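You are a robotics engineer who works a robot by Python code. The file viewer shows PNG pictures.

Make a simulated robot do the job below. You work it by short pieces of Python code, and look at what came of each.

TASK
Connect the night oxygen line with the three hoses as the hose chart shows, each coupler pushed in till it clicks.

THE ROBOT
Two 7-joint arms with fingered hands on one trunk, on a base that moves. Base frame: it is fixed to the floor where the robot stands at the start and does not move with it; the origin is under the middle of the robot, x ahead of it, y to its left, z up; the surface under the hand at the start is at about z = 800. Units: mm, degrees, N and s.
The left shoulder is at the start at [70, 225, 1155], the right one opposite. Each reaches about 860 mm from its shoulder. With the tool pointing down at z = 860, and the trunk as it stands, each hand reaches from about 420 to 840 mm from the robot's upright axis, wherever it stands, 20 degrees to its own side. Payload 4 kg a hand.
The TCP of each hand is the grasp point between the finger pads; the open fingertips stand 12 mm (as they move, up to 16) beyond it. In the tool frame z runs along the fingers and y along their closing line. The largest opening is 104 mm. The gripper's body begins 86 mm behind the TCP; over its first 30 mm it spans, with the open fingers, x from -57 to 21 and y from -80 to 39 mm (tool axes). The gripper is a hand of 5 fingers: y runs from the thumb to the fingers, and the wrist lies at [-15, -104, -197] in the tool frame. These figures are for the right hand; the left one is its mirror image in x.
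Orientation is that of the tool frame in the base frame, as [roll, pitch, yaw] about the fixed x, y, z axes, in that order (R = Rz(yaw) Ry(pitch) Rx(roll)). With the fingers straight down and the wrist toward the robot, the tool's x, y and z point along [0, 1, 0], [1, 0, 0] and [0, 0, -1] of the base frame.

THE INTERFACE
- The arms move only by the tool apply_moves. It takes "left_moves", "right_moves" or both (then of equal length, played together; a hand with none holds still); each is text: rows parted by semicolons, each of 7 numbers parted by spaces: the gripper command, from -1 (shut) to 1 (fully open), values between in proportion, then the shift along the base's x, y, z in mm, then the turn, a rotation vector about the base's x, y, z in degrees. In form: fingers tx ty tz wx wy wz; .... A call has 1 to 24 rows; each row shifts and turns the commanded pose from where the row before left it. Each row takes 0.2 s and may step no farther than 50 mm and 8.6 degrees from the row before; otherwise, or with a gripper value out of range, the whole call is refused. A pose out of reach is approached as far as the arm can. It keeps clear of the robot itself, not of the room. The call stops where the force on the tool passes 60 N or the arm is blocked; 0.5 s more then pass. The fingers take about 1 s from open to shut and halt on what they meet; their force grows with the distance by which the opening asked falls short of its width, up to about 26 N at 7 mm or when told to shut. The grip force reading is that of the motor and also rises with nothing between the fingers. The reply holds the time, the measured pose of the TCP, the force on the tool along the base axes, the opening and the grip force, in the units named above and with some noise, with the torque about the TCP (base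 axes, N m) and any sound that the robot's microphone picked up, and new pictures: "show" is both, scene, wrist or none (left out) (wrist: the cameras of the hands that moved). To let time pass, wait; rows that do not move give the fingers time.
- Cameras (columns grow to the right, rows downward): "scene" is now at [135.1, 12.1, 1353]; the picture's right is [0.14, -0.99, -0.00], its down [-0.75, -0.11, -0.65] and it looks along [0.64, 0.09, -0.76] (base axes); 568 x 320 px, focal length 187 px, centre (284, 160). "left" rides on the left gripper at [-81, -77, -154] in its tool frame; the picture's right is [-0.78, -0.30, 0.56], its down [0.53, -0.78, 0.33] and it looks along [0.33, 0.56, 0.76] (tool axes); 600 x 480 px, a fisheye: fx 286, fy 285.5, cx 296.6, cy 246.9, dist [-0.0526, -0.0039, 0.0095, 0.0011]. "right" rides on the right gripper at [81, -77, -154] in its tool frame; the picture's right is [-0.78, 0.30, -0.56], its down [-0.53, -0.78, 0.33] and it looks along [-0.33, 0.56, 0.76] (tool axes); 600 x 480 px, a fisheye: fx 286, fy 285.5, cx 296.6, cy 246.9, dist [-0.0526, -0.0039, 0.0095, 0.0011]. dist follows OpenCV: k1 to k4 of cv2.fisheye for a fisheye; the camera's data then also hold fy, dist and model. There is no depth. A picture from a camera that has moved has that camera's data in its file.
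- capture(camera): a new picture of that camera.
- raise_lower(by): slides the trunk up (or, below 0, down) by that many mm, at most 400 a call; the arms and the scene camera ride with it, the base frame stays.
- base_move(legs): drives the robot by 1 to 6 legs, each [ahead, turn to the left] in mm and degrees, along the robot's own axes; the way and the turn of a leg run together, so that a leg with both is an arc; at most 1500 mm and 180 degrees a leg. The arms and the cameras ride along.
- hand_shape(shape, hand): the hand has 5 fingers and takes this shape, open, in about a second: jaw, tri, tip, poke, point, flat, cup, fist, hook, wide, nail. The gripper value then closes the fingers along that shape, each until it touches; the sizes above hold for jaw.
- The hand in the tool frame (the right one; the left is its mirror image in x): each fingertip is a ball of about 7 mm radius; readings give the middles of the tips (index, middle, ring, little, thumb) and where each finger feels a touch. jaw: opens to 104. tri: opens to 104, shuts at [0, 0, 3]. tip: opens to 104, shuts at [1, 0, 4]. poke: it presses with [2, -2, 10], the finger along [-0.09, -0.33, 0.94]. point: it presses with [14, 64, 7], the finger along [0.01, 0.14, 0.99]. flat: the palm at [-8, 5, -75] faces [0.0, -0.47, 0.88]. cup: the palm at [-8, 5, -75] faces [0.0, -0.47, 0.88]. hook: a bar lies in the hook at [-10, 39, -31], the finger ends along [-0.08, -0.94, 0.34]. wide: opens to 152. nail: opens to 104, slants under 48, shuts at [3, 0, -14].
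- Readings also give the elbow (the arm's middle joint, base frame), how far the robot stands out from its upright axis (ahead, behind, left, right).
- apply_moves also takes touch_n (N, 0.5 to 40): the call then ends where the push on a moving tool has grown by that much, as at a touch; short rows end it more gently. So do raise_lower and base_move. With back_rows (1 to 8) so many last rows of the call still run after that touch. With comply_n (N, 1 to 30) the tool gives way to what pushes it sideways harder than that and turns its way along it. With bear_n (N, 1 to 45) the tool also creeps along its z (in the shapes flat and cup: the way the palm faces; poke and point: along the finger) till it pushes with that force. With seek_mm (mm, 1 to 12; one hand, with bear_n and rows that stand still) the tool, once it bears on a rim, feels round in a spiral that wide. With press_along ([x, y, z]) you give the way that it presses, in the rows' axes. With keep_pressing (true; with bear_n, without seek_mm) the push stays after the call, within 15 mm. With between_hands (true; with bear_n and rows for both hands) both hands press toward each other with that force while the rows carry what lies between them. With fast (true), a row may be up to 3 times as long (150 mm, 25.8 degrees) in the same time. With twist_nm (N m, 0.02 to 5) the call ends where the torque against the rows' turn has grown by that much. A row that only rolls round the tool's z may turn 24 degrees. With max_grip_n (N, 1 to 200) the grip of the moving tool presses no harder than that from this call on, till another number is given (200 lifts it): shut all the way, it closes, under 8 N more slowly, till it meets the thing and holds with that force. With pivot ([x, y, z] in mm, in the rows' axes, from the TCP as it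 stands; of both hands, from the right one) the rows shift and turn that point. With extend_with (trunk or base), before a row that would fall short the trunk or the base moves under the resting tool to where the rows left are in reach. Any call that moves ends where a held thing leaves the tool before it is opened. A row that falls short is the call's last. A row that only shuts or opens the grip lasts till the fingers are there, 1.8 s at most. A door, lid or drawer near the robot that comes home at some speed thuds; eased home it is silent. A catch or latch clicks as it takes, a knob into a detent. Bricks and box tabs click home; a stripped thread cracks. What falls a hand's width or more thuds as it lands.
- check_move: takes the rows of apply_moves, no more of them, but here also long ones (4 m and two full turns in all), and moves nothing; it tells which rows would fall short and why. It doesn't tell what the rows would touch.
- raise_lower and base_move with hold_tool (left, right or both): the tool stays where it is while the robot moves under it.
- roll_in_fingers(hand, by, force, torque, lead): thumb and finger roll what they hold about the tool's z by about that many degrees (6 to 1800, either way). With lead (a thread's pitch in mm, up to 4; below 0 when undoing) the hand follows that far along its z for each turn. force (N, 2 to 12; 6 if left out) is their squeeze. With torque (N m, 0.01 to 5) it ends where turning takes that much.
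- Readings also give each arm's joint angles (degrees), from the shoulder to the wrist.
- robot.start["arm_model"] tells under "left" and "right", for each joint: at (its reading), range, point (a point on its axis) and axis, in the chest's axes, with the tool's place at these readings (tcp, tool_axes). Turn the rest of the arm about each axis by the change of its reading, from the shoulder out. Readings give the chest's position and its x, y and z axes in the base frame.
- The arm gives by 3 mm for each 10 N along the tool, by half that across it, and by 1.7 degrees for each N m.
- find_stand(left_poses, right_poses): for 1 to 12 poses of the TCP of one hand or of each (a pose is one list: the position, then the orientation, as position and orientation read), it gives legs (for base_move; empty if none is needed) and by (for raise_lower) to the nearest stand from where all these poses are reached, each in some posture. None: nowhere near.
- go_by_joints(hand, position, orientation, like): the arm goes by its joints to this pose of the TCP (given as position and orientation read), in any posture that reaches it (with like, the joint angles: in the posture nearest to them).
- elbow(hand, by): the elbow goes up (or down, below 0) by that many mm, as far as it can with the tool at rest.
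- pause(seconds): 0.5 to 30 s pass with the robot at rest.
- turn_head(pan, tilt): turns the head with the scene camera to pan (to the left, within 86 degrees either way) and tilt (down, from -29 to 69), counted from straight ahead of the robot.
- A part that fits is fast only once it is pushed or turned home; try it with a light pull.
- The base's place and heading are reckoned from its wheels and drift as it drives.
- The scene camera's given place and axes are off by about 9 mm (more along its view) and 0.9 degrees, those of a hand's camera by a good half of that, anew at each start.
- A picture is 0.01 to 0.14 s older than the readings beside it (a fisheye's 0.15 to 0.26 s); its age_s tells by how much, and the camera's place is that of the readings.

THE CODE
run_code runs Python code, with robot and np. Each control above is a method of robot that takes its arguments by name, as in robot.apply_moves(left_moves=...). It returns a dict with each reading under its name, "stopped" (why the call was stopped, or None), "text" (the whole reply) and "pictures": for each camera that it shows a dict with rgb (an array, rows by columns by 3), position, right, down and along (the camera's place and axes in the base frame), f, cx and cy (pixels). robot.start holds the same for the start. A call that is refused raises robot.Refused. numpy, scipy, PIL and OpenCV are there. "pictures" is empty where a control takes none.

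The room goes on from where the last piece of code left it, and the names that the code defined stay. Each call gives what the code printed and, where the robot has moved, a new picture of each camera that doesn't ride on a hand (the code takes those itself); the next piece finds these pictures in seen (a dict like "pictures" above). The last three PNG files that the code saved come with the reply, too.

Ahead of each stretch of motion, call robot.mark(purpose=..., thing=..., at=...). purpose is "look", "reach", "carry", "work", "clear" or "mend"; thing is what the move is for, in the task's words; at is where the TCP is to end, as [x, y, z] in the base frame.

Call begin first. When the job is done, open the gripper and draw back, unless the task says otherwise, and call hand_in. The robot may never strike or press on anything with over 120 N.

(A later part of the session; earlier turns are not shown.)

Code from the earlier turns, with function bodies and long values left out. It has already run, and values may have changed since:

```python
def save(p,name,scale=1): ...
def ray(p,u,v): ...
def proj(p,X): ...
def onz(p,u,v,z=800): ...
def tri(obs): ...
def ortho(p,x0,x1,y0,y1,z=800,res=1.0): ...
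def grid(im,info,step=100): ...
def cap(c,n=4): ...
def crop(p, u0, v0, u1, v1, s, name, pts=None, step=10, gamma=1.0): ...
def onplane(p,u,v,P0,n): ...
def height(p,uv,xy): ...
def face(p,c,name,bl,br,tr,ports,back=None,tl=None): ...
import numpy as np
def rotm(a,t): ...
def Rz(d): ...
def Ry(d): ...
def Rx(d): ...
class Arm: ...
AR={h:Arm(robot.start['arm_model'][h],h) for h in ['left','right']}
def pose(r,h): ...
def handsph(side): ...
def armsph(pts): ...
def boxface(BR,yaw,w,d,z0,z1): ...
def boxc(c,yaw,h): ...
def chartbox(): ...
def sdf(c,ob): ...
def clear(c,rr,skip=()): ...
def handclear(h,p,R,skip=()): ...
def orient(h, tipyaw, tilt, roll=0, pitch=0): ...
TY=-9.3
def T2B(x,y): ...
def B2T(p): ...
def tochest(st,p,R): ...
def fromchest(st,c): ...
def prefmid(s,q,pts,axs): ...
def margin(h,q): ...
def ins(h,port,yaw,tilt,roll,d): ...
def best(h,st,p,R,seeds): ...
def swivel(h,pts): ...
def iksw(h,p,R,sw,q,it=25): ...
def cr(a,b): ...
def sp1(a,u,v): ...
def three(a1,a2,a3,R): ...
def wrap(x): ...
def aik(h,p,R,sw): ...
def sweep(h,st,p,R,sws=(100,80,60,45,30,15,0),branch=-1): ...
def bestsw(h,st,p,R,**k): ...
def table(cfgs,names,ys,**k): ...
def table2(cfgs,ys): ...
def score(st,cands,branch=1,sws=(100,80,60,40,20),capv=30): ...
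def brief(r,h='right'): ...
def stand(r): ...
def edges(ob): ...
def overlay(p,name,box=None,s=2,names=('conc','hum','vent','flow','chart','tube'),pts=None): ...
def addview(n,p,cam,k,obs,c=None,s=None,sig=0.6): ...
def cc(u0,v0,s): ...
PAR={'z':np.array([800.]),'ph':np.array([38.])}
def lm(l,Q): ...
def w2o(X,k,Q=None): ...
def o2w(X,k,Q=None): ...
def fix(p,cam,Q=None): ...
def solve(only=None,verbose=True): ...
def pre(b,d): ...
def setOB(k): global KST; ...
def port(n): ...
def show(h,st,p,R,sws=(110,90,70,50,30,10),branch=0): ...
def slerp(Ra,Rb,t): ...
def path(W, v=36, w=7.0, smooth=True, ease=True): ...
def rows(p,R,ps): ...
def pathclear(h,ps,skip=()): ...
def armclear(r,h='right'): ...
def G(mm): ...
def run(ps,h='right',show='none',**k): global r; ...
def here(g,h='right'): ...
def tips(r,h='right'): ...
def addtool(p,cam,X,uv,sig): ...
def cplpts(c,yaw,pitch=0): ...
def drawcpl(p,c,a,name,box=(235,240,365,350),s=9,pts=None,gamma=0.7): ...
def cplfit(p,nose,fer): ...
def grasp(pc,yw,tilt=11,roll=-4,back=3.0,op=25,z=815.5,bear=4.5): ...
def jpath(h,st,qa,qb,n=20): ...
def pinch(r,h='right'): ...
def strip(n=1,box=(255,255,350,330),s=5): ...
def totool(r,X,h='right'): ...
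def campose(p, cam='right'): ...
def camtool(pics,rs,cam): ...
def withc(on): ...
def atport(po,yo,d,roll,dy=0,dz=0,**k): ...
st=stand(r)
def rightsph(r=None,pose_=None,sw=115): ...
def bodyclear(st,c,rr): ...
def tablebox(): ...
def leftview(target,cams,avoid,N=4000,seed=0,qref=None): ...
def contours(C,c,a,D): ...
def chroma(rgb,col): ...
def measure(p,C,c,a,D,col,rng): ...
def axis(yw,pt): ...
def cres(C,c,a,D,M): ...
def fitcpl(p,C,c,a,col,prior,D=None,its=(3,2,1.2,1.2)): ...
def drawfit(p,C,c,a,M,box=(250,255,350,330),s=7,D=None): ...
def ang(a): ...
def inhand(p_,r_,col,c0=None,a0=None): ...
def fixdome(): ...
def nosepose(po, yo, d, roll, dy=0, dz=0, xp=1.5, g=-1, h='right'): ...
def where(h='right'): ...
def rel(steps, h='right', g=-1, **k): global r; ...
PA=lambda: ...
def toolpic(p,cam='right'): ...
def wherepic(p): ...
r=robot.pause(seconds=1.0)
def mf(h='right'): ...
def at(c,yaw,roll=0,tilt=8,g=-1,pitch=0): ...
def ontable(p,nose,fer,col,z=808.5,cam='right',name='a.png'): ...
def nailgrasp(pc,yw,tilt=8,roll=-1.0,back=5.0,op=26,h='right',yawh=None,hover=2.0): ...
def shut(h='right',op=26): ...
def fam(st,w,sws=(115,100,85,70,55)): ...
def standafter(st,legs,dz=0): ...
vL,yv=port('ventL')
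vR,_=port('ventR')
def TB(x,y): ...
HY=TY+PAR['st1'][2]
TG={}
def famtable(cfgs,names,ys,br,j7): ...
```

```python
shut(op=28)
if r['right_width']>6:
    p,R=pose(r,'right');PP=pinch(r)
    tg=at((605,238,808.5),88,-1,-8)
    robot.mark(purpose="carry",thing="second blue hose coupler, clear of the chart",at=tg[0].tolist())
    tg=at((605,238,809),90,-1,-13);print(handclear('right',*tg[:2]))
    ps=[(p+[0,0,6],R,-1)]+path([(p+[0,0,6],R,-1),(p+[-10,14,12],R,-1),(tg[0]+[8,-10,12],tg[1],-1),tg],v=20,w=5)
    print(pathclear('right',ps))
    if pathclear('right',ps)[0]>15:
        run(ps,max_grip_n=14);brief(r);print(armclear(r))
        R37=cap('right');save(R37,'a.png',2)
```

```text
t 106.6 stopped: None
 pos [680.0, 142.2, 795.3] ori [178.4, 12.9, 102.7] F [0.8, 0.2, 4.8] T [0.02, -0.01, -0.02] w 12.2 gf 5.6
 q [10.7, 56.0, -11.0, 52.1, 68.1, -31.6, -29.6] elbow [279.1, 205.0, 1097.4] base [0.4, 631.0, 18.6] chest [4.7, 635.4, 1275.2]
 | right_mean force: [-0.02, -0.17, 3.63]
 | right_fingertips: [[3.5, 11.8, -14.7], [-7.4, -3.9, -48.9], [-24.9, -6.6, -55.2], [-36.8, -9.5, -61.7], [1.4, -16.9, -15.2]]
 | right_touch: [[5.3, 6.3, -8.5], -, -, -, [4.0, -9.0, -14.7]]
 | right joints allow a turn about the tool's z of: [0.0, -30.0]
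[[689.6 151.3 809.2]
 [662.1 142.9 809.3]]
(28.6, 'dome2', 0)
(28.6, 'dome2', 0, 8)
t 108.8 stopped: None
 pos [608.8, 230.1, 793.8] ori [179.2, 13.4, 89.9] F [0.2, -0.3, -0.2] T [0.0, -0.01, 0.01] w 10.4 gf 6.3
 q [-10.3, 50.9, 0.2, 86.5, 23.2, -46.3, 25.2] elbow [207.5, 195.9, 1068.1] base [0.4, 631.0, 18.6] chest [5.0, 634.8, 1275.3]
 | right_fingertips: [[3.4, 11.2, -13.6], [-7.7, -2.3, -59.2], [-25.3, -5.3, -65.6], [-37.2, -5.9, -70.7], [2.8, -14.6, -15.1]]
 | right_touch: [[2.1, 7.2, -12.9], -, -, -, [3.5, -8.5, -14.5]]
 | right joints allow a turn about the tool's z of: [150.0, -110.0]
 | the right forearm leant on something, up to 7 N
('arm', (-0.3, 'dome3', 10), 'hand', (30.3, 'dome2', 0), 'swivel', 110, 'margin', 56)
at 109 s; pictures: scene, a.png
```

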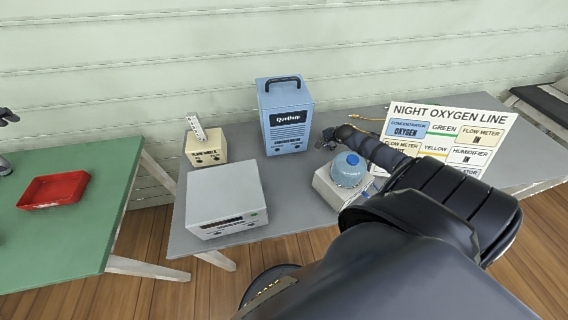

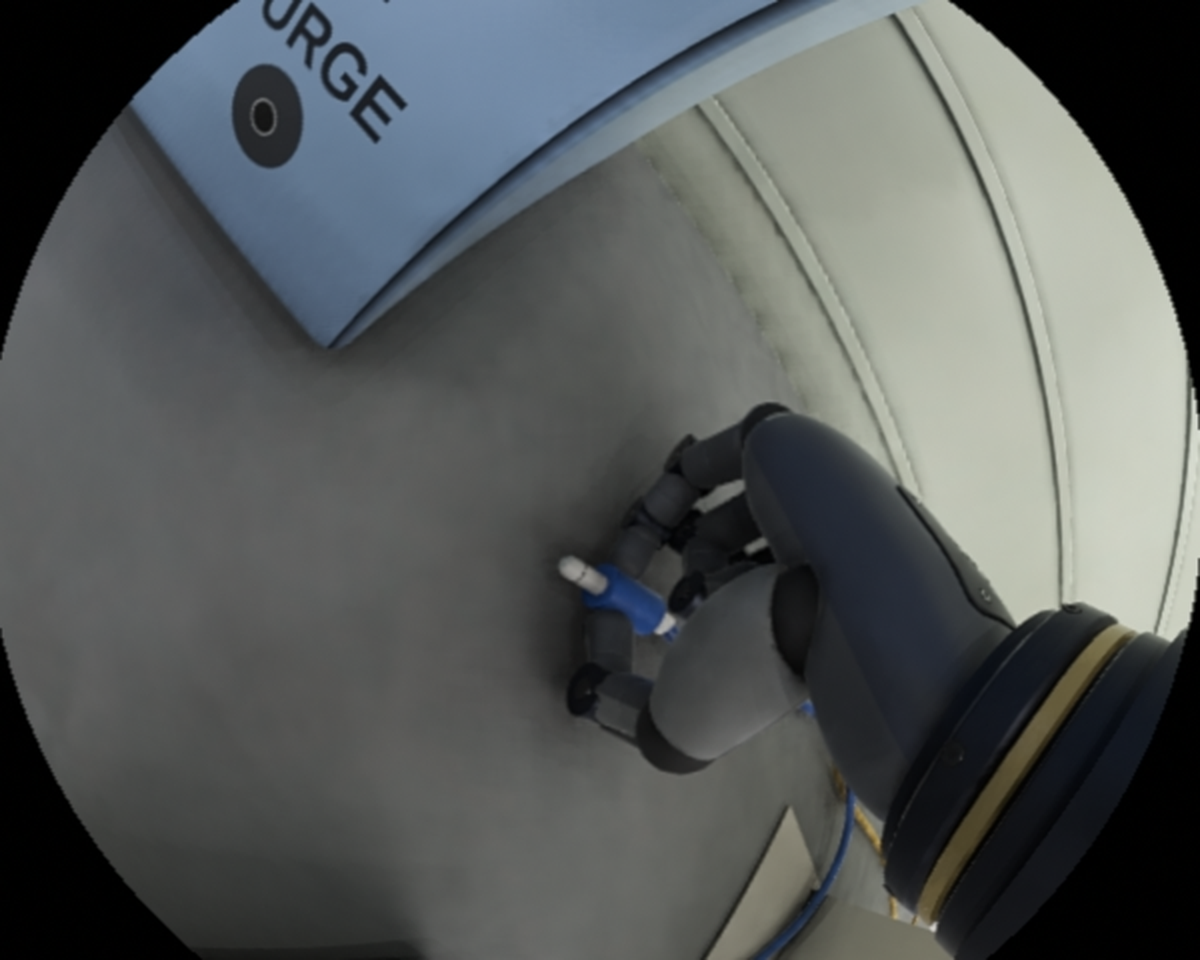

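```python
import inspect
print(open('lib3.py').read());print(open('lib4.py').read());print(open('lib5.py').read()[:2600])
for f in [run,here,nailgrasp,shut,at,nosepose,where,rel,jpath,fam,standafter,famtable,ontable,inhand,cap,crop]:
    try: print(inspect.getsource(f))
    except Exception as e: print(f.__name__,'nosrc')
ps=cap('scene',4);pr_=cap('right',4);pl_=cap('left',4)
save(ps,'a.png',2);save(pr_,'b.png',1);save(pl_,'c.png',1)
```

```text
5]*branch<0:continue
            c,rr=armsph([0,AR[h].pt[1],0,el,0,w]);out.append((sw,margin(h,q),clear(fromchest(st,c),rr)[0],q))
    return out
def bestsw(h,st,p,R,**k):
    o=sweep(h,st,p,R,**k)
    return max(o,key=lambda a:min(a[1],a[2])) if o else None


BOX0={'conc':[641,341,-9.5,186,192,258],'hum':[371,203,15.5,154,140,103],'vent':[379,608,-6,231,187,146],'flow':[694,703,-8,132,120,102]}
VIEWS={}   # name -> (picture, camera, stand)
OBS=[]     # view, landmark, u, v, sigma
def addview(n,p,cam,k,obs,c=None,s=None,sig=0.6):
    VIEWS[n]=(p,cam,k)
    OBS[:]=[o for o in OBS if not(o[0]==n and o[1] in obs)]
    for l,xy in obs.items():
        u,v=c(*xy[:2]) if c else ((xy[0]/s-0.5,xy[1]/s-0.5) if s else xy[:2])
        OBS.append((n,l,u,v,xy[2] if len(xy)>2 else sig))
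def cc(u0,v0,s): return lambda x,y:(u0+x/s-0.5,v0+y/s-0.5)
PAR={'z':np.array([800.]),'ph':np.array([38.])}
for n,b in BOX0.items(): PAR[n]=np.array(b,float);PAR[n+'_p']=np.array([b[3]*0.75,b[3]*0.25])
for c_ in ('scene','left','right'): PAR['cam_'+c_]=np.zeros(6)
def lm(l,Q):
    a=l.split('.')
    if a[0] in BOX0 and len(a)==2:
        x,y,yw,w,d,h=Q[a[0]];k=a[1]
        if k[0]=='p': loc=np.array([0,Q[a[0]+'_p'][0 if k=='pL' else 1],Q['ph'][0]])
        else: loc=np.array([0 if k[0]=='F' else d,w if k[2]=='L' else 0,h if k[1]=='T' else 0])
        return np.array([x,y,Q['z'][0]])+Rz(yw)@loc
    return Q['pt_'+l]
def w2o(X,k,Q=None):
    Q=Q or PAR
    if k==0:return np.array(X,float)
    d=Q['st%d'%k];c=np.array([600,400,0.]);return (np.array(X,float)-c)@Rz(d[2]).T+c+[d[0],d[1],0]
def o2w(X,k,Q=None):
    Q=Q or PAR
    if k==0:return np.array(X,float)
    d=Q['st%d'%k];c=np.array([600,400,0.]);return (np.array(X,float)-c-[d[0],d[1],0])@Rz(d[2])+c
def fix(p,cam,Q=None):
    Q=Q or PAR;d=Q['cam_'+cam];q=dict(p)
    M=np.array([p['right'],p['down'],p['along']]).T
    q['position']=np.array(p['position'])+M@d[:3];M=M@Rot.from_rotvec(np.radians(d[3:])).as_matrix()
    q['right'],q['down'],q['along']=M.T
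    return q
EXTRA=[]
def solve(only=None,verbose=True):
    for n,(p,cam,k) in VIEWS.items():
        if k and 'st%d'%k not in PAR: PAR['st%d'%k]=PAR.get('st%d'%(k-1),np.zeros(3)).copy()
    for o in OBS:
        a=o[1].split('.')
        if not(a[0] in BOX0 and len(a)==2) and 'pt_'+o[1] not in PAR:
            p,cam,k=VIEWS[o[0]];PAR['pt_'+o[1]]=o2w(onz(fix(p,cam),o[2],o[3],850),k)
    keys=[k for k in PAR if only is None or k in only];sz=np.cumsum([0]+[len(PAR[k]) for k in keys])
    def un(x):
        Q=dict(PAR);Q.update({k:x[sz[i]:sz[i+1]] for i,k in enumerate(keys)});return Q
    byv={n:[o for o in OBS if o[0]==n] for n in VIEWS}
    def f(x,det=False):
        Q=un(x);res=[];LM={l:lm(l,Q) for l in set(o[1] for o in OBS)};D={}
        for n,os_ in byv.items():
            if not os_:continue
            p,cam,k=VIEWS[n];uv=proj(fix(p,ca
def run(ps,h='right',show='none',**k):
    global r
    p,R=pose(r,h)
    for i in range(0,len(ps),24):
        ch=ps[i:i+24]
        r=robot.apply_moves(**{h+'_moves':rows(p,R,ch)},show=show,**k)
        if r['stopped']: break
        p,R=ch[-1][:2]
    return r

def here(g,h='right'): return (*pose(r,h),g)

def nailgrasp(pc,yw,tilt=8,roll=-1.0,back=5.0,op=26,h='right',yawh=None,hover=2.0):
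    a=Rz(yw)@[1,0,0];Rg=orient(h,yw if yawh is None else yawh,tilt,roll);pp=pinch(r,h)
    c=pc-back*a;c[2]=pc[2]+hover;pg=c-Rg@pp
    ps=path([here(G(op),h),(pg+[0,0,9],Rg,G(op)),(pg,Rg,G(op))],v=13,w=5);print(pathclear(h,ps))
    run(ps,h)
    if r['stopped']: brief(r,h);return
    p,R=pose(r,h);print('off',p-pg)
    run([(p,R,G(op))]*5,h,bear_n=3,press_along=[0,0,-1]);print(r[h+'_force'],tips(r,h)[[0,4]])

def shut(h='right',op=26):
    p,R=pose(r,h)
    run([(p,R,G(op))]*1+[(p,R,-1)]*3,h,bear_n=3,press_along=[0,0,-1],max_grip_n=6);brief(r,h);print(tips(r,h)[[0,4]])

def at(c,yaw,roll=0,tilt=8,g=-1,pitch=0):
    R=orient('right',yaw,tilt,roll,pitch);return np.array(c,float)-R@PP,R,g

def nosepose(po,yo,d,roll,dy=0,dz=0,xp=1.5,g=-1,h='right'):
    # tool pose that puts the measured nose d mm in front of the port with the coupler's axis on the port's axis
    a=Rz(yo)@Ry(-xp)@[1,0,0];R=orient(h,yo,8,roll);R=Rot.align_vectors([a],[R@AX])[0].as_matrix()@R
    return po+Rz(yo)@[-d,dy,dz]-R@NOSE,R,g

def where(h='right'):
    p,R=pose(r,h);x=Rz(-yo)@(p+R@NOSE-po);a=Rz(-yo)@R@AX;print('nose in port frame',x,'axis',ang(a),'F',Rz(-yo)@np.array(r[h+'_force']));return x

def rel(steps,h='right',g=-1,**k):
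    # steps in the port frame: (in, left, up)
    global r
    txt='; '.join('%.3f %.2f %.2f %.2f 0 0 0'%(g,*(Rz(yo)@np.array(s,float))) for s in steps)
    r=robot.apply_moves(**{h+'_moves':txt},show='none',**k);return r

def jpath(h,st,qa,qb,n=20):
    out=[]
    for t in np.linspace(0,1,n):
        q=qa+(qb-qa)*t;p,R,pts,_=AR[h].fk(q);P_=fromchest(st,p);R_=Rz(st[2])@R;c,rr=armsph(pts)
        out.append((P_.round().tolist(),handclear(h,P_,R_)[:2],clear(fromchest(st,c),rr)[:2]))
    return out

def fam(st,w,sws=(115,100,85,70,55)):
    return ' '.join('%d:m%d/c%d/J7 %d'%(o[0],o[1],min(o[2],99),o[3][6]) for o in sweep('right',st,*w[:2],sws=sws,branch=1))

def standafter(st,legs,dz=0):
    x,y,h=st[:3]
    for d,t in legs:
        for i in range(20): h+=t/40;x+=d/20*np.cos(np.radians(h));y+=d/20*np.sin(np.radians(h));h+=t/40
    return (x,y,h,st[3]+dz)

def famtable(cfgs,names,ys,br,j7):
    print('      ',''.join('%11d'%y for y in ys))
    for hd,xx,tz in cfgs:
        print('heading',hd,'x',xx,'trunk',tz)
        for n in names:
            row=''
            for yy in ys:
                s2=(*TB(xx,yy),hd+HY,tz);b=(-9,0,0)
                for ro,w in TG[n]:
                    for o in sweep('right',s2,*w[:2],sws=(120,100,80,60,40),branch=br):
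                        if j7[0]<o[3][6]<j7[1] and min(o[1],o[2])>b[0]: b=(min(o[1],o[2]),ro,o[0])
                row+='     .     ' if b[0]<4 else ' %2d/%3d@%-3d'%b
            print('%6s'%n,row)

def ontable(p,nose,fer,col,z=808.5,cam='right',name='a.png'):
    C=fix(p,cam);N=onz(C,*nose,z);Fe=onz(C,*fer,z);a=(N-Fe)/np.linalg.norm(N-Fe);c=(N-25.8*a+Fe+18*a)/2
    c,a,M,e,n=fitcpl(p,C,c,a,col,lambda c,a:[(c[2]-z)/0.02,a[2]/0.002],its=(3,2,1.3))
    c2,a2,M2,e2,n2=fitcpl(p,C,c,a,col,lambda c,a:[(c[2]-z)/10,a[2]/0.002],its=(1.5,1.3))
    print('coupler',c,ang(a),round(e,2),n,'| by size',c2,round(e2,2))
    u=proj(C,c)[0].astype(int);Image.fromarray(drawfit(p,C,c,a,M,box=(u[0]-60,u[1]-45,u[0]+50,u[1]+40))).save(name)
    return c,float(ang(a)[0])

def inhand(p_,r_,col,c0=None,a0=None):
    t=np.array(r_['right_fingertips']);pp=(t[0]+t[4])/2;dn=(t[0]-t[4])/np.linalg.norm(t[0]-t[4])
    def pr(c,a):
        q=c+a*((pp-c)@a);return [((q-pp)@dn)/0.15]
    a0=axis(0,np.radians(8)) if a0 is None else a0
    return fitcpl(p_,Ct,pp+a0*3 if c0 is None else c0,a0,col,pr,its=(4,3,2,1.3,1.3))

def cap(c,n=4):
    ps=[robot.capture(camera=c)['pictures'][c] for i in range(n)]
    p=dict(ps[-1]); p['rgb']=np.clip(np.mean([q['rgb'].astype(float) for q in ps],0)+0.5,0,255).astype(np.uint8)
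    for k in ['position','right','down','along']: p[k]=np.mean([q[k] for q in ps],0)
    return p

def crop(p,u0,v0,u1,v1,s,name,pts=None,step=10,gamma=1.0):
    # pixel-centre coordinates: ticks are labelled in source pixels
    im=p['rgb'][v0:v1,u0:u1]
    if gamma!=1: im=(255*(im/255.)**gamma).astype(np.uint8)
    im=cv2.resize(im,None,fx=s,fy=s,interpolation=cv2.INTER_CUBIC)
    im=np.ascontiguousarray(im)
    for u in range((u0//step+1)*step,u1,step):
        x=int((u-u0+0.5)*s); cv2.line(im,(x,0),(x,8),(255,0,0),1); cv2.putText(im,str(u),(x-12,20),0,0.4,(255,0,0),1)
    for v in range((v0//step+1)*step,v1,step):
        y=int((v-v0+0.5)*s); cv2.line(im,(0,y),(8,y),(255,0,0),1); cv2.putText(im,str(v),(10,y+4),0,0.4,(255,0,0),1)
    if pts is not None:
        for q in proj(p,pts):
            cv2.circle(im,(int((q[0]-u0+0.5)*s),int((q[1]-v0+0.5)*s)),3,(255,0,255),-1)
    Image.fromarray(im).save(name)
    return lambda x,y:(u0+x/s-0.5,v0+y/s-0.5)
at 109 s; pictures: a.png, b.png, c.png
```

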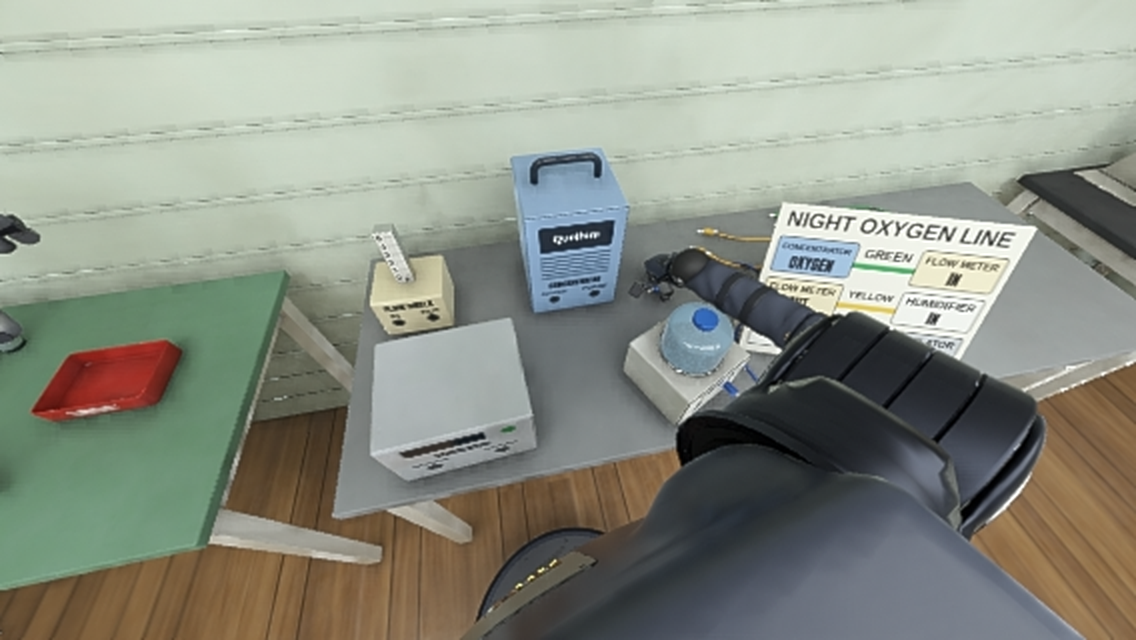

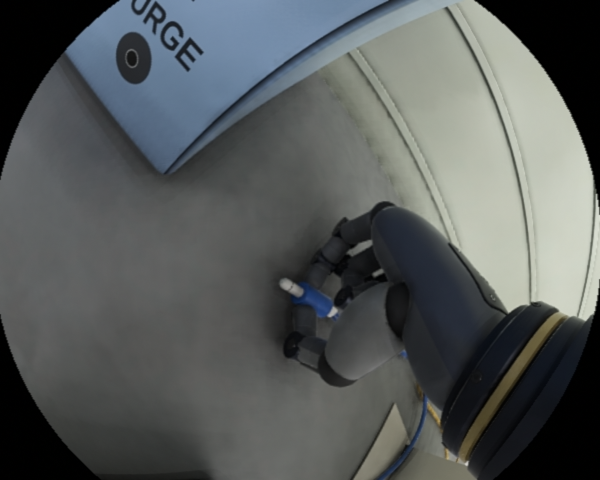

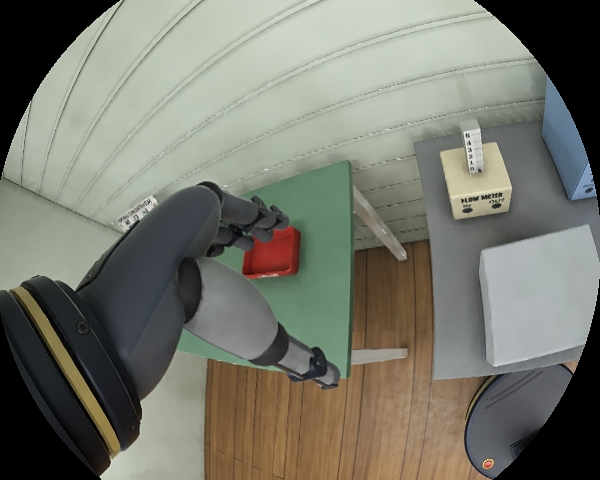

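```python
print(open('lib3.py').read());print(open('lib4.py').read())
print(AR['right'].rng.T, AR['right'].pt.round(), AR['right'].q0)
print(HY, {k:[(a,np.round(w[0])) for a,w in v] for k,v in TG.items()})
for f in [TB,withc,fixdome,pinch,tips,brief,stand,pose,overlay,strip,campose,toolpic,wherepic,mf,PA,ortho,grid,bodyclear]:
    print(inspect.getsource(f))
print(armclear(r), stand(r))
```

```text
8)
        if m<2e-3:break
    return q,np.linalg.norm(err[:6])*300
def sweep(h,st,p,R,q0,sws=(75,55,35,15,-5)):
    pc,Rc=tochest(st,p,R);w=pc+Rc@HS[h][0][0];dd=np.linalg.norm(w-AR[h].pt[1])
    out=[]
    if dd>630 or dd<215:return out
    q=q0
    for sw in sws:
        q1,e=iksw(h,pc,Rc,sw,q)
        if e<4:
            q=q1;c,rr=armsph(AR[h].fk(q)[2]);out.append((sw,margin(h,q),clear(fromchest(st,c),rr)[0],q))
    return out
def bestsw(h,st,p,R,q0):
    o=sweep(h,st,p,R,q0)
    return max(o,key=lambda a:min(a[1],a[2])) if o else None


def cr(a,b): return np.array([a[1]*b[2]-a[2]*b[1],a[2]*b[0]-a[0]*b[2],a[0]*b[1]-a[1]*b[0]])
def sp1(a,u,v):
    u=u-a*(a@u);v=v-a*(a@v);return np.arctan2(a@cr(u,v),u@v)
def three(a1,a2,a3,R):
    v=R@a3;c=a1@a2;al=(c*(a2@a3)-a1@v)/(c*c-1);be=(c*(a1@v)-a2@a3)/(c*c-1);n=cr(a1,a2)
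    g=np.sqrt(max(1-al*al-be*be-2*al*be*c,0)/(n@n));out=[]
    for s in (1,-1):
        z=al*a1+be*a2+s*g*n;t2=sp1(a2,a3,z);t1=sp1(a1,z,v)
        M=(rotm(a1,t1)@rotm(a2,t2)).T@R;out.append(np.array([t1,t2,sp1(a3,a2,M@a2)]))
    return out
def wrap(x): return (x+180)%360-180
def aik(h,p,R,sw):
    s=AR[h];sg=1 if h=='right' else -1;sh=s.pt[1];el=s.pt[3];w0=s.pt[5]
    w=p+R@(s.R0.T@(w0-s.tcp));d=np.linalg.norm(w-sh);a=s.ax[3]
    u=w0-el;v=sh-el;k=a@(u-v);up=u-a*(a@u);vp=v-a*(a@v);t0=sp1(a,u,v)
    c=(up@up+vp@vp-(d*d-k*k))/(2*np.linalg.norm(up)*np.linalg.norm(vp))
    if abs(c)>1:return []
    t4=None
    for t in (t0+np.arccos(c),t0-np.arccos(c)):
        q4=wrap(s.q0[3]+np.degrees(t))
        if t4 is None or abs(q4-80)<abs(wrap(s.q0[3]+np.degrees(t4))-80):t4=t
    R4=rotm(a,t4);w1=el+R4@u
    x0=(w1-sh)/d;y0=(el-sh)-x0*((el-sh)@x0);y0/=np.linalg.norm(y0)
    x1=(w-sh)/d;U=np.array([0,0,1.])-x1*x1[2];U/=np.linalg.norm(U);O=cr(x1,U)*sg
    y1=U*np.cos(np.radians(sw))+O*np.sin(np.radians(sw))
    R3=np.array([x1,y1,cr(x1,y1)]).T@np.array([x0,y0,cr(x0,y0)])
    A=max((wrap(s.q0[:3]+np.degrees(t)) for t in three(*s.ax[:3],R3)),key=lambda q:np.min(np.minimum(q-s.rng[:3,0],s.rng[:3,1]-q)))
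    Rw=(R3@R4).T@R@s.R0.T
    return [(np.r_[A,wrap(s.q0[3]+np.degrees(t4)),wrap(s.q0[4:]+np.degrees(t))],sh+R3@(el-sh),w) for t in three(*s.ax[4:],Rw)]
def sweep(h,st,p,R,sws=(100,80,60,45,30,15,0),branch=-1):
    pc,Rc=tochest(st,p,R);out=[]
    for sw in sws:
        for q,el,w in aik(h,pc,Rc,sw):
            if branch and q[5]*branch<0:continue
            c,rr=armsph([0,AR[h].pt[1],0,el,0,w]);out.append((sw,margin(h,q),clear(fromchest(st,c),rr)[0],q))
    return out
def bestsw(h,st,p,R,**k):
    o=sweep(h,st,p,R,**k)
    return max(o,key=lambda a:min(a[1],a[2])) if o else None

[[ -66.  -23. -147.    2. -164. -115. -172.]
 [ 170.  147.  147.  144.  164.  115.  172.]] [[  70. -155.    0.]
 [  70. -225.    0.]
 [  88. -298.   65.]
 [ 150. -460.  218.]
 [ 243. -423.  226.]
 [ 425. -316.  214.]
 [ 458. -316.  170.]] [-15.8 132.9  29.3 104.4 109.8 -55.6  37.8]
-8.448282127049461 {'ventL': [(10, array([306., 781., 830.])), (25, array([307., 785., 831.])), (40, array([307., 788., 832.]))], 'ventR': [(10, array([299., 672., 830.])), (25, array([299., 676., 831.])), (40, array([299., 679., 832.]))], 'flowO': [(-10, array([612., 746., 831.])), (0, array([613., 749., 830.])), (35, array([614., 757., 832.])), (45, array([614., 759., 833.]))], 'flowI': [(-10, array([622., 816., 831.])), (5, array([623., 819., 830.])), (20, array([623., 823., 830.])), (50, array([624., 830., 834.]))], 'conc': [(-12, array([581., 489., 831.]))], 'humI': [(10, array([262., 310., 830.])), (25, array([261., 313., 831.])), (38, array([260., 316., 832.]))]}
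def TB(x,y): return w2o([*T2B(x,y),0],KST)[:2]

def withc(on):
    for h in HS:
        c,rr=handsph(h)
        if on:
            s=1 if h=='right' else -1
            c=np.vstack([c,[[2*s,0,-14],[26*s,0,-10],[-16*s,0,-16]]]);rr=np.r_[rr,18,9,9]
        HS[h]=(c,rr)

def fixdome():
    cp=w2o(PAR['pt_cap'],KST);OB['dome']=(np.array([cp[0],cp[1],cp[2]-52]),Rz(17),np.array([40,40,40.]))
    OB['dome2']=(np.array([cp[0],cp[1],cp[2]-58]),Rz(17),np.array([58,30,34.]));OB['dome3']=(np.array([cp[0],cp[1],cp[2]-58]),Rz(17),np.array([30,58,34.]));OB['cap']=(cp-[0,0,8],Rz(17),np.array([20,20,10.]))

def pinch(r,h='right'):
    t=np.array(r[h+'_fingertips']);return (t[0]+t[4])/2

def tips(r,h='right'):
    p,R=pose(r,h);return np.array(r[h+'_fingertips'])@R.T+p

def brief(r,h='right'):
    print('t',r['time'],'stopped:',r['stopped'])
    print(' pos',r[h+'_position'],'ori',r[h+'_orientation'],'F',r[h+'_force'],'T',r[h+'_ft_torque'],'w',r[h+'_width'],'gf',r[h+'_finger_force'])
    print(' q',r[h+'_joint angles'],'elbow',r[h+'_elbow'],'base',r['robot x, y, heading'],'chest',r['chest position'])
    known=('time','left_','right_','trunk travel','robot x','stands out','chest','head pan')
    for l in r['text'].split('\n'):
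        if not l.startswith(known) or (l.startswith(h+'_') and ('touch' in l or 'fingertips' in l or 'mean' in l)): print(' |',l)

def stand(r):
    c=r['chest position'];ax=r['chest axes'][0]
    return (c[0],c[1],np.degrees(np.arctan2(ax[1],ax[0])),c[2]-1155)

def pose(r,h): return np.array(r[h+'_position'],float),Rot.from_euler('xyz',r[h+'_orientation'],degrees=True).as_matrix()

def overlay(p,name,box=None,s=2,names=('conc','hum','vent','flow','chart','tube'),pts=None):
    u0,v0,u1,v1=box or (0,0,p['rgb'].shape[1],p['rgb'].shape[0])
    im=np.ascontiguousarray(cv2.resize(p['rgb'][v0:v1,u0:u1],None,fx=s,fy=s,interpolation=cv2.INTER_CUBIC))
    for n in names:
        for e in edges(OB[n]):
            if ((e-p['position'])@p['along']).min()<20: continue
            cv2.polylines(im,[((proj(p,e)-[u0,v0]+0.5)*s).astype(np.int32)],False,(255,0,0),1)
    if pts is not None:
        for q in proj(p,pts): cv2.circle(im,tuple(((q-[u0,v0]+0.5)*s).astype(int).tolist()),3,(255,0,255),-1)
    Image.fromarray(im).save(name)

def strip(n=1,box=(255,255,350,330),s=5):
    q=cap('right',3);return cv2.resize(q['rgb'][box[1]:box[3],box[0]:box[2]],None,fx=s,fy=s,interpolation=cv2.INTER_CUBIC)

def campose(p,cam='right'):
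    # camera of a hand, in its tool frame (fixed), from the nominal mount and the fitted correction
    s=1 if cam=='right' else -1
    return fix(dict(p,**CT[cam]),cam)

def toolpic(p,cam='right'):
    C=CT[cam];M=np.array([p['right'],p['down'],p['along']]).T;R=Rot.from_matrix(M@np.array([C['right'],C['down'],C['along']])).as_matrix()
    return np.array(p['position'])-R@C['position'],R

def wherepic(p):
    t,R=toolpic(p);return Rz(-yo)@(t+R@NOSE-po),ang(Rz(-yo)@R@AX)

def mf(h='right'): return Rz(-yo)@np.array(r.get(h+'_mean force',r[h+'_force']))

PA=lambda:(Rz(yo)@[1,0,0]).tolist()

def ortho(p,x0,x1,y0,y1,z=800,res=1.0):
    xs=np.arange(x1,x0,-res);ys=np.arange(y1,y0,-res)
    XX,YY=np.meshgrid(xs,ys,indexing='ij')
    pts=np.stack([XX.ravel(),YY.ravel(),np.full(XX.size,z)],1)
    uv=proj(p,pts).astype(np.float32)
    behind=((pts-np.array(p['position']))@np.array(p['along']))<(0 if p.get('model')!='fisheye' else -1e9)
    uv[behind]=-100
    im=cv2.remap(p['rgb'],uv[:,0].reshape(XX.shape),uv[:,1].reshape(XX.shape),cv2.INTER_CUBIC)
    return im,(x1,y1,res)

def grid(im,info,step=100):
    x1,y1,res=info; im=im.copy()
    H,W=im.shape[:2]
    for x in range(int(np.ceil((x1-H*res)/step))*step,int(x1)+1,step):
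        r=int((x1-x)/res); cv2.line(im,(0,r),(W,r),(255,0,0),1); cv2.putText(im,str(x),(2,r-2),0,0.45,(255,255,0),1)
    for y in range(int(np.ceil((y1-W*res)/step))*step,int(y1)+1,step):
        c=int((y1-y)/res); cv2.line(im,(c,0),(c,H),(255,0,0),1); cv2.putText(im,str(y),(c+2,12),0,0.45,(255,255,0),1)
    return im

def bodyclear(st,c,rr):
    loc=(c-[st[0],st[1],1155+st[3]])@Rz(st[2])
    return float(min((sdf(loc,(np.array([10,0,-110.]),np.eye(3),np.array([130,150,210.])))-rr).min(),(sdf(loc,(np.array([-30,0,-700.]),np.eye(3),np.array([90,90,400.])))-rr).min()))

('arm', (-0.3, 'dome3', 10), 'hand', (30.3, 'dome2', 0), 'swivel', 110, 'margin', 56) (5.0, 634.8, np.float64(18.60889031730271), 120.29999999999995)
at 109 s; pictures: none, as the robot has not moved
```

```python
import time
t0=time.time()
withc(False)
print('POS');famtable([(55,-60,120),(55,-60,250),(30,-60,120)],['ventL','ventR','flowO','flowI','conc','humI'],[100,200,300,400,500,600,700],1,(-170,170))
print('NEG');famtable([(27,-60,120),(0,-60,120)],['ventL','ventR','flowO','flowI','conc','humI'],[500,600,700,800,900,1000,1100],-1,(-170,170))
print(time.time()-t0)
```

```text
POS
               100        200        300        400        500        600        700
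heading 55 x -60 trunk 120
 ventL      .          .      15/ 40@100 32/ 40@100 32/ 40@100 28/ 10@80  21/ 10@80 
 ventR      .      18/ 40@100 34/ 40@100 32/ 40@100 28/ 10@80  21/ 10@80   8/ 10@100
 flowO      .          .          .      46/ 45@100 47/ 45@80  47/ 35@80  40/ 35@80 
 flowI      .          .          .      17/ 50@120 46/ 50@80  48/ 50@80  41/ 50@80 
  conc      .          .      12/-12@60  16/-12@60  18/-12@60  19/-12@60  19/-12@60 
  humI  28/ 25@80  22/ 10@80   9/ 10@100     .          .          .       4/ 38@120
heading 55 x -60 trunk 250
 ventL      .          .          .      24/ 40@100 31/ 25@100 33/ 25@100 28/ 10@100
 ventR      .          .      27/ 40@100 33/ 25@100 32/ 25@100 27/ 10@100 28/ 10@100
 flowO      .          .          .          .      49/ 45@80  45/ 35@80  37/ 45@60 
 flowI      .          .          .          .      28/ 50@120 46/ 50@80  45/ 20@80 
  conc      .          .          .          .      27/-12@60  28/-12@60  29/-12@60 
  humI  28/ 25@100 23/ 10@100 21/ 10@100  8/ 10@100  6/ 10@60   5/ 25@80  11/ 38@100
heading 30 x -60 trunk 120
 ventL      .          .          .          .      19/ 40@120 31/ 40@100 22/ 10@80 
 ventR      .          .          .      19/ 40@120 32/ 40@100 23/ 10@80  17/ 10@80 
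 flowO      .          .          .          .      23/ 45@100 44/ 45@100 42/ 45@80 
 flowI      .          .          .          .          .      34/ 50@100 43/ 50@100
  conc      .          .          .          .      16/-12@60  19/-12@60  20/-12@60 
  humI  33/ 38@100 24/ 38@100 18/ 10@80   9/ 10@80      .       9/ 38@120 17/ 38@120
NEG
               500        600        700        800        900       1000       1100
heading 27 x -60 trunk 120
 ventL  16/ 40@120 28/ 40@100 22/ 25@80  17/ 10@80  10/ 10@100     .       8/ 40@120
 ventR  30/ 40@100 22/ 25@80  17/ 10@80   9/ 10@100     .      10/ 40@120 18/ 40@120
 flowO  10/ 45@120  4/ 35@120 11/-10@80  13/ 45@120 25/ 45@120 34/ 45@120 44/ 45@100
 flowI      .       5/ 50@120 10/  5@100  8/ 50@120 18/ 50@120 33/ 50@120 41/ 50@100
  conc   4/-12@80      .          .       7/-12@80  16/-12@80  25/-12@80  31/-12@80 
  humI      .       9/ 38@120 17/ 38@120 19/ 38@120 19/ 38@120 19/ 38@120 18/ 10@120
heading 0 x -60 trunk 120
 ventL      .       8/ 40@120 20/ 40@100 21/ 25@100 16/ 10@80  12/ 10@80  11/ 40@120
 ventR   8/ 40@120 21/ 40@100 20/ 25@80  17/ 10@80  13/ 10@80  12/ 40@120 22/ 40@120
 flowO      .          .      15/ 45@100 23/ 45@120 30/ 45@120 37/ 45@120 48/ 45@100
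 flowI      .          .          .      22/ 50@120 26/ 50@120 35/ 50@120 42/ 50@100
  conc      .          .      15/-12@80  16/-12@80  20/-12@80  28/-12@80  30/-12@80 
  humI  13/ 38@120 14/ 38@120 22/ 38@120 36/ 38@40  49/ 38@40  52/ 25@40  45/ 10@120
5.12716007232666
at 109 s; pictures: none, as the robot has not moved
```

```python
st=stand(r)
PP=np.array([2.4,-1.5,-14.3])
for dz in (0,100):
  s2=(*st[:3],st[3]+dz)
  print('==== trunk',s2[3])
  for nm,w in [('pick',at((605,238,809),98,0,8)),('pick r-15',at((605,238,809),98,-15,8)),('pick r15',at((605,238,809),98,15,8)),('up',at((560,230,950),85,0,8)),('gap',at((400,170,980),60,0,8)),('front',at((260,220,930),40,0,8)),('front2',at((220,450,900),15,20,8)),('vR',at((250,680,870),-4,25,8)),('vR in',at((340,668,845),-4,25,8)),('vL in',at((346,777,845),-4,25,8))]:
    print(nm,handclear('right',*w[:2]));show('right',s2,*w[:2],sws=(120,100,80,60,40),branch=-1)
```

```text
==== trunk 120.29999999999995
pick (45.9, 'dome2', 18)
   sw 120 margin 57 clear 22.6 [ -9.  46.  14.  74.  65. -46. -16.]
   sw 100 margin 55 clear 45.4 [-11.  58.  -0.  74.  76. -35. -10.]
   sw 80 margin 60 clear 44.8 [ -6.  69. -21.  74.  89. -22.  -7.]
   sw 60 margin 51 clear 45.9 [ 23.  78. -65.  74. 113. -10. -15.]
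   sw 40 margin 13 clear 48.7 [  76.   76. -134.   74. -137.   -6. -110.]
pick r-15 (10.4, 'dome2', 18)
   sw 120 margin 50 clear 19.4 [-16.  41.  19.  76.  79. -31. -33.]
   sw 100 margin 47 clear 32.4 [-19.  53.   6.  76.  92. -19. -31.]
   sw 80 margin 39 clear 40.7 [-18.  65. -11.  76. 125.  -7. -49.]
   sw 60 margin 16 clear 40.4 [  -2.   76.  -42.   76. -113.   -9. -156.]
   sw 40 margin 7 clear 41.2 [  52.   79. -111.   76.  -89.  -21. -165.]
pick r15 (53.5, 'conc', 18)
   sw 120 margin 54 clear 34.7 [  3.  50.   4.  67.  62. -61. -10.]
   sw 100 margin 64 clear 59.1 [  5.  61. -14.  67.  75. -51.  -5.]
   sw 80 margin 65 clear 58.9 [ 17.  70. -42.  67.  90. -39.  -3.]
   sw 60 margin 54 clear 60.9 [ 50.  75. -90.  67. 110. -28.  -6.]
   sw 40 margin 9 clear 64.7 [  82.   70. -138.   67.  142.  -19.  -23.]
up (66.7, 'hum', 15)
   sw 120 margin 38 clear 104.5 [-28.  49.  37. 105.  54. -63.  15.]
   sw 100 margin 22 clear 130.4 [-44.  61.  38. 105.  60. -49.  26.]
   sw 80 margin 17 clear 137.5 [ 109.  107. -130.  105.   63.  -35.   37.]
   sw 60 margin 39 clear 139.2 [ 49. 102. -85. 105.  60. -20.  54.]
   sw 40 margin 38 clear 141.2 [ -4. 109. -46. 105.  21.  -8. 106.]
gap (50.3, 'dome3', 15)
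   sw 120 margin 17 clear 169.7 [-49.  26.  63. 127.  47. -70.  29.]
   sw 100 margin 1 clear 180.2 [ 113.  146. -118.  127.   49.  -56.   42.]
   sw 80 margin 9 clear 189.2 [  93.  138. -115.  127.   46.  -43.   59.]
   sw 60 margin 15 clear 195.6 [  70.  132. -109.  127.   35.  -30.   82.]
   sw 40 margin 17 clear 199.0 [ 43. 127. -98. 127.   8. -23. 121.]
front (61.0, 'hum', 9)
   sw 120 margin 1 clear 199.4 [-52. -12.  61. 143.  30. -64.  29.]
   sw 100 margin -1 clear 207.9 [-67.  -2.  51. 143.  24. -55.  49.]
   sw 80 margin -15 clear 213.7 [-81.  11.  44. 143.  15. -49.  72.]
   sw 60 margin -9 clear 216.2 [  86.  156. -140.  143.    1.  -46.   99.]
   sw 40 margin 1 clear 215.3 [  72.  142. -140.  143.  -12.  -48.  125.]
front2 (70.1, 'hum', 6)
   sw 120 margin -11 clear 127.7 [   8.   65.  -87.  155.    5. -108. -175.]
   sw 100 margin -11 clear 98.2 [  47.   59. -128.  155.   13. -105. -154.]
   sw 80 margin -11 clear 106.3 [  67.   44. -150.  155.   19.  -99. -135.]
   sw 60 margin -15 clear 142.9 [  77.   27. -162.  155.   23.  -92. -116.]
   sw 40 margin -23 clear 167.0 [  81.    9. -170.  155.   25.  -84.  -98.]
vR (77.6, 'vent', 18)
   sw 120 margin 5 clear 63.7 [  47.   16. -100.  125.   48. -110. -133.]
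   sw 100 margin 19 clear 110.2 [  64.   11. -114.  125.   59.  -95. -122.]
   sw 80 margin 19 clear 135.7 [  79.    3. -126.  125.   66.  -79. -113.]
   sw 60 margin 11 clear 148.5 [  92.   -9. -136.  125.   73.  -62. -107.]
   sw 40 margin 1 clear 157.9 [ 104.  -22. -143.  125.   77.  -44. -101.]
vR in (-10.4, 'vent', 13)
   sw 120 margin 8 clear 25.3 [  42.   26.  -86.  117.   42. -107. -155.]
   sw 100 margin 21 clear 76.0 [  60.   24. -106.  117.   53.  -94. -143.]
   sw 80 margin 24 clear 83.7 [  76.   18. -123.  117.   63.  -79. -134.]
   sw 60 margin 10 clear 91.8 [  89.    7. -137.  117.   70.  -63. -126.]
   sw 40 margin -1 clear 99.0 [  99.   -6. -148.  117.   76.  -46. -120.]
vL in (-8.9, 'vent', 13)
   sw 120 margin 10 clear 60.7 [  48.    8.  -89.   98.   47. -105. -154.]
   sw 100 margin 23 clear 77.2 [  63.    6. -104.   98.   61.  -92. -145.]
   sw 80 margin 24 clear 84.8 [  77.    1. -119.   98.   73.  -78. -139.]
   sw 60 margin 15 clear 92.7 [  89.   -7. -132.   98.   85.  -63. -136.]
   sw 40 margin 4 clear 99.9 [  99.  -18. -143.   98.   98.  -47. -136.]
==== trunk 220.29999999999995
pick (45.9, 'dome2', 18)
   sw 120 margin 49 clear 40.9 [  2.  41.   3.  51.  77. -35. -36.]
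   sw 100 margin 49 clear 52.0 [  3.  50. -16.  51.  94. -27. -35.]
   sw 80 margin 46 clear 51.2 [ 10.  57. -40.  51. 118. -18. -41.]
   sw 60 margin 3 clear 51.6 [ 23.  62. -69.  51. 161. -12. -68.]
   sw 40 margin 22 clear 53.2 [  41.   62. -103.   51. -142.  -14. -108.]
pick r-15 (10.4, 'dome2', 18)
   sw 120 margin 49 clear 18.9 [ -4.  38.   8.  51. 106. -26. -69.]
   sw 100 margin 29 clear 29.5 [ -3.  46. -10.  51. 135. -19. -81.]
   sw 80 margin -16 clear 39.1 [   1.   54.  -32.   51. -180.  -15. -109.]
   sw 60 margin 29 clear 45.2 [  12.   60.  -59.   51. -135.  -19. -137.]
   sw 40 margin 23 clear 45.4 [  29.   62.  -92.   51. -106.  -27. -149.]
pick r15 (53.5, 'conc', 18)
   sw 120 margin 41 clear 61.0 [ 14.  44.  -7.  43.  67. -48. -25.]
   sw 100 margin 41 clear 66.9 [ 17.  50. -28.  43.  84. -41. -22.]
   sw 80 margin 41 clear 66.5 [ 24.  56. -52.  43. 103. -33. -23.]
   sw 60 margin 37 clear 67.6 [ 36.  58. -81.  43. 127. -27. -29.]
   sw 40 margin 6 clear 69.8 [  50.   58. -111.   43.  158.  -22.  -44.]
up (66.7, 'hum', 15)
   sw 120 margin 43 clear 120.5 [-23.  43.  27.  94.  50. -51.   9.]
   sw 100 margin 34 clear 134.3 [-32.  56.  19.  94.  54. -39.  22.]
   sw 80 margin 26 clear 139.8 [-40.  70.  12.  94.  53. -27.  38.]
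   sw 60 margin 16 clear 139.7 [-50.  84.   8.  94.  39. -15.  67.]
   sw 40 margin 17 clear 140.3 [-49.  98.  -8.  94. -13. -11. 134.]
gap (50.3, 'dome3', 15)
   sw 120 margin 21 clear 175.4 [-45.  20.  51. 117.  38. -57.  23.]
   sw 100 margin 7 clear 184.5 [-59.  31.  45. 117.  37. -46.  41.]
   sw 80 margin 10 clear 192.0 [ 107.  137. -137.  117.   30.  -36.   63.]
   sw 60 margin 12 clear 197.4 [  89.  125. -135.  117.   14.  -30.   94.]
   sw 40 margin 23 clear 200.0 [  63.  114. -124.  117.   -9.  -29.  130.]
front (61.0, 'hum', 9)
   sw 120 margin 8 clear 203.3 [-48. -15.  52. 128.  21. -49.  25.]
   sw 100 margin 6 clear 210.3 [-60.  -3.  40. 128.  12. -43.  49.]
   sw 80 margin -4 clear 214.8 [-70.  11.  31. 128.  -1. -41.  77.]
   sw 60 margin -9 clear 216.4 [ 101.  153. -156.  128.  -13.  -44.  104.]
   sw 40 margin -15 clear 214.8 [  94.  137. -162.  128.  -22.  -49.  128.]
front2 (70.1, 'hum', 6)
   sw 120 margin -3 clear 165.9 [   5.   60.  -88.  136.    1.  -94. -175.]
   sw 100 margin 8 clear 147.2 [  38.   55. -125.  136.    8.  -92. -156.]
   sw 80 margin -1 clear 147.8 [  57.   42. -148.  136.   15.  -88. -137.]
   sw 60 margin -15 clear 172.0 [  66.   26. -162.  136.   19.  -83. -119.]
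   sw 40 margin -25 clear 195.9 [  71.    8. -172.  136.   22.  -76. -101.]
vR (77.6, 'vent', 18)
   sw 120 margin 19 clear 121.9 [  41.   17. -107.  110.   38.  -96. -139.]
   sw 100 margin 25 clear 135.5 [  56.   10. -122.  110.   49.  -85. -127.]
   sw 80 margin 11 clear 145.6 [  69.    0. -136.  110.   57.  -71. -116.]
   sw 60 margin 0 clear 152.1 [  79.  -12. -147.  110.   64.  -57. -107.]
   sw 40 margin -9 clear 159.7 [  87.  -26. -156.  110.   69.  -41.  -98.]
vR in (-10.4, 'vent', 13)
   sw 120 margin 13 clear 79.4 [  36.   24.  -91.  102.   33.  -93. -159.]
   sw 100 margin 25 clear 83.5 [  52.   21. -111.  102.   45.  -83. -147.]
   sw 80 margin 19 clear 89.1 [  65.   14. -128.  102.   55.  -71. -137.]
   sw 60 margin 4 clear 95.1 [  76.    3. -143.  102.   63.  -57. -127.]
   sw 40 margin -9 clear 100.5 [  84.  -10. -156.  102.   69.  -42. -119.]
vL in (-8.9, 'vent', 13)
   sw 120 margin 13 clear 80.5 [  42.    6.  -94.   83.   40.  -91. -159.]
   sw 100 margin 22 clear 84.9 [  55.    3. -110.   83.   54.  -82. -150.]
   sw 80 margin 20 clear 90.5 [  66.   -3. -125.   83.   67.  -70. -143.]
   sw 60 margin 7 clear 96.4 [  75.  -12. -140.   83.   80.  -57. -139.]
   sw 40 margin -6 clear 101.9 [  83.  -22. -153.   83.   94.  -43. -138.]
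at 109 s; pictures: none, as the robot has not moved
```

```python
def armpath(ps,st,sw,h='right',branch=-1):
    out=[]
    for i,(p,R,g) in enumerate(ps):
        o=sweep(h,st,p,R,sws=(sw,),branch=branch)
        out.append((i,p.round().tolist(),handclear(h,p,R)[:2],[(round(a[1]),a[2],a[3].round().tolist()) for a in o]))
    return out
p,R=pose(r,'right')
ps=path([here(G(32)),(p+[0,0,30],R,G(32)),(p+[10,-10,150],orient('right',95,0,5),G(32))],v=30)
for o in armpath(ps,st,110): print(o)
```

```text
(0, [609.0, 230.0, 809.0], (34.6, 'dome2'), [(55, 9.6, [-11.0, 52.0, 2.0, 89.0, 24.0, -48.0, 25.0])])
(1, [610.0, 229.0, 832.0], (52.2, 'dome'), [(53, 31.3, [-12.0, 54.0, 5.0, 91.0, 30.0, -50.0, 22.0])])
(2, [612.0, 227.0, 859.0], (55.8, 'conc'), [(52, 58.0, [-13.0, 56.0, 9.0, 92.0, 37.0, -53.0, 19.0])])
(3, [614.0, 225.0, 882.0], (55.2, 'conc'), [(51, 80.7, [-14.0, 58.0, 12.0, 93.0, 44.0, -55.0, 15.0])])
(4, [616.0, 223.0, 909.0], (56.3, 'conc'), [(52, 104.3, [-14.0, 61.0, 15.0, 92.0, 52.0, -58.0, 11.0])])
(5, [618.0, 221.0, 932.0], (64.7, 'conc'), [(52, 107.2, [-14.0, 63.0, 18.0, 91.0, 58.0, -60.0, 8.0])])
(6, [619.0, 220.0, 944.0], (72.4, 'conc'), [(52, 107.8, [-14.0, 65.0, 19.0, 91.0, 61.0, -62.0, 7.0])])
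at 109 s; pictures: none, as the robot has not moved
```

```python
robot.mark(purpose='clear',thing='blue hose coupler',at=[619,220,944])
p,R=pose(r,'right')
r=robot.apply_moves(right_moves='%.3f 0 0 0 0 0 0'%G(30),show='none');brief(r)
ps=path([here(G(30)),(p+[0,0,30],R,G(30)),(p+[10,-10,150],orient('right',95,0,5),G(30))],v=30)
run(ps);brief(r);print(armclear(r))
pr1=cap('right',4);save(pr1,'b.png',2)
```

```text
t 110.4 stopped: None
 pos [609.0, 230.1, 794.0] ori [179.2, 13.4, 90.0] F [-0.2, -0.6, 1.0] T [0.03, 0.03, 0.02] w 29.7 gf 0.0
 q [-10.4, 50.9, 0.3, 86.6, 23.1, -46.3, 25.3] elbow [206.6, 196.6, 1067.4] base [0.4, 631.0, 18.6] chest [5.3, 635.0, 1275.2]
 | right_mean force: [-0.04, 0.11, 0.16]
 | right_fingertips: [[1.7, 22.1, -14.0], [-8.4, -3.0, -48.6], [-25.5, -7.5, -58.4], [-36.5, -8.0, -63.7], [2.6, -23.6, -14.6]]
 | right joints allow a turn about the tool's z of: [150.0, -110.0]
 | the right forearm leant on something, up to 13 N
t 112.3 stopped: None
 pos [615.2, 221.0, 943.5] ori [-175.0, 0.0, 95.0] F [0.7, 0.0, -0.4] T [0.03, -0.02, -0.02] w 29.7 gf 0.1
 q [-18.1, 68.4, 18.1, 91.5, 64.2, -57.8, 10.0] elbow [222.8, 143.6, 1160.8] base [0.4, 631.0, 18.6] chest [5.2, 634.9, 1275.1]
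 | right_fingertips: [[1.7, 22.1, -14.0], [-8.4, -3.0, -48.6], [-24.9, -7.5, -54.7], [-36.4, -7.6, -61.3], [2.6, -23.6, -14.6]]
 | right joints allow a turn about the tool's z of: [180.0, -100.0]
 | the right forearm leant on something, up to 13 N
('arm', (109.9, 'chart', 11), 'hand', (74.1, 'conc', 18), 'swivel', 104, 'margin', 48)
at 112 s; pictures: scene, b.png
```

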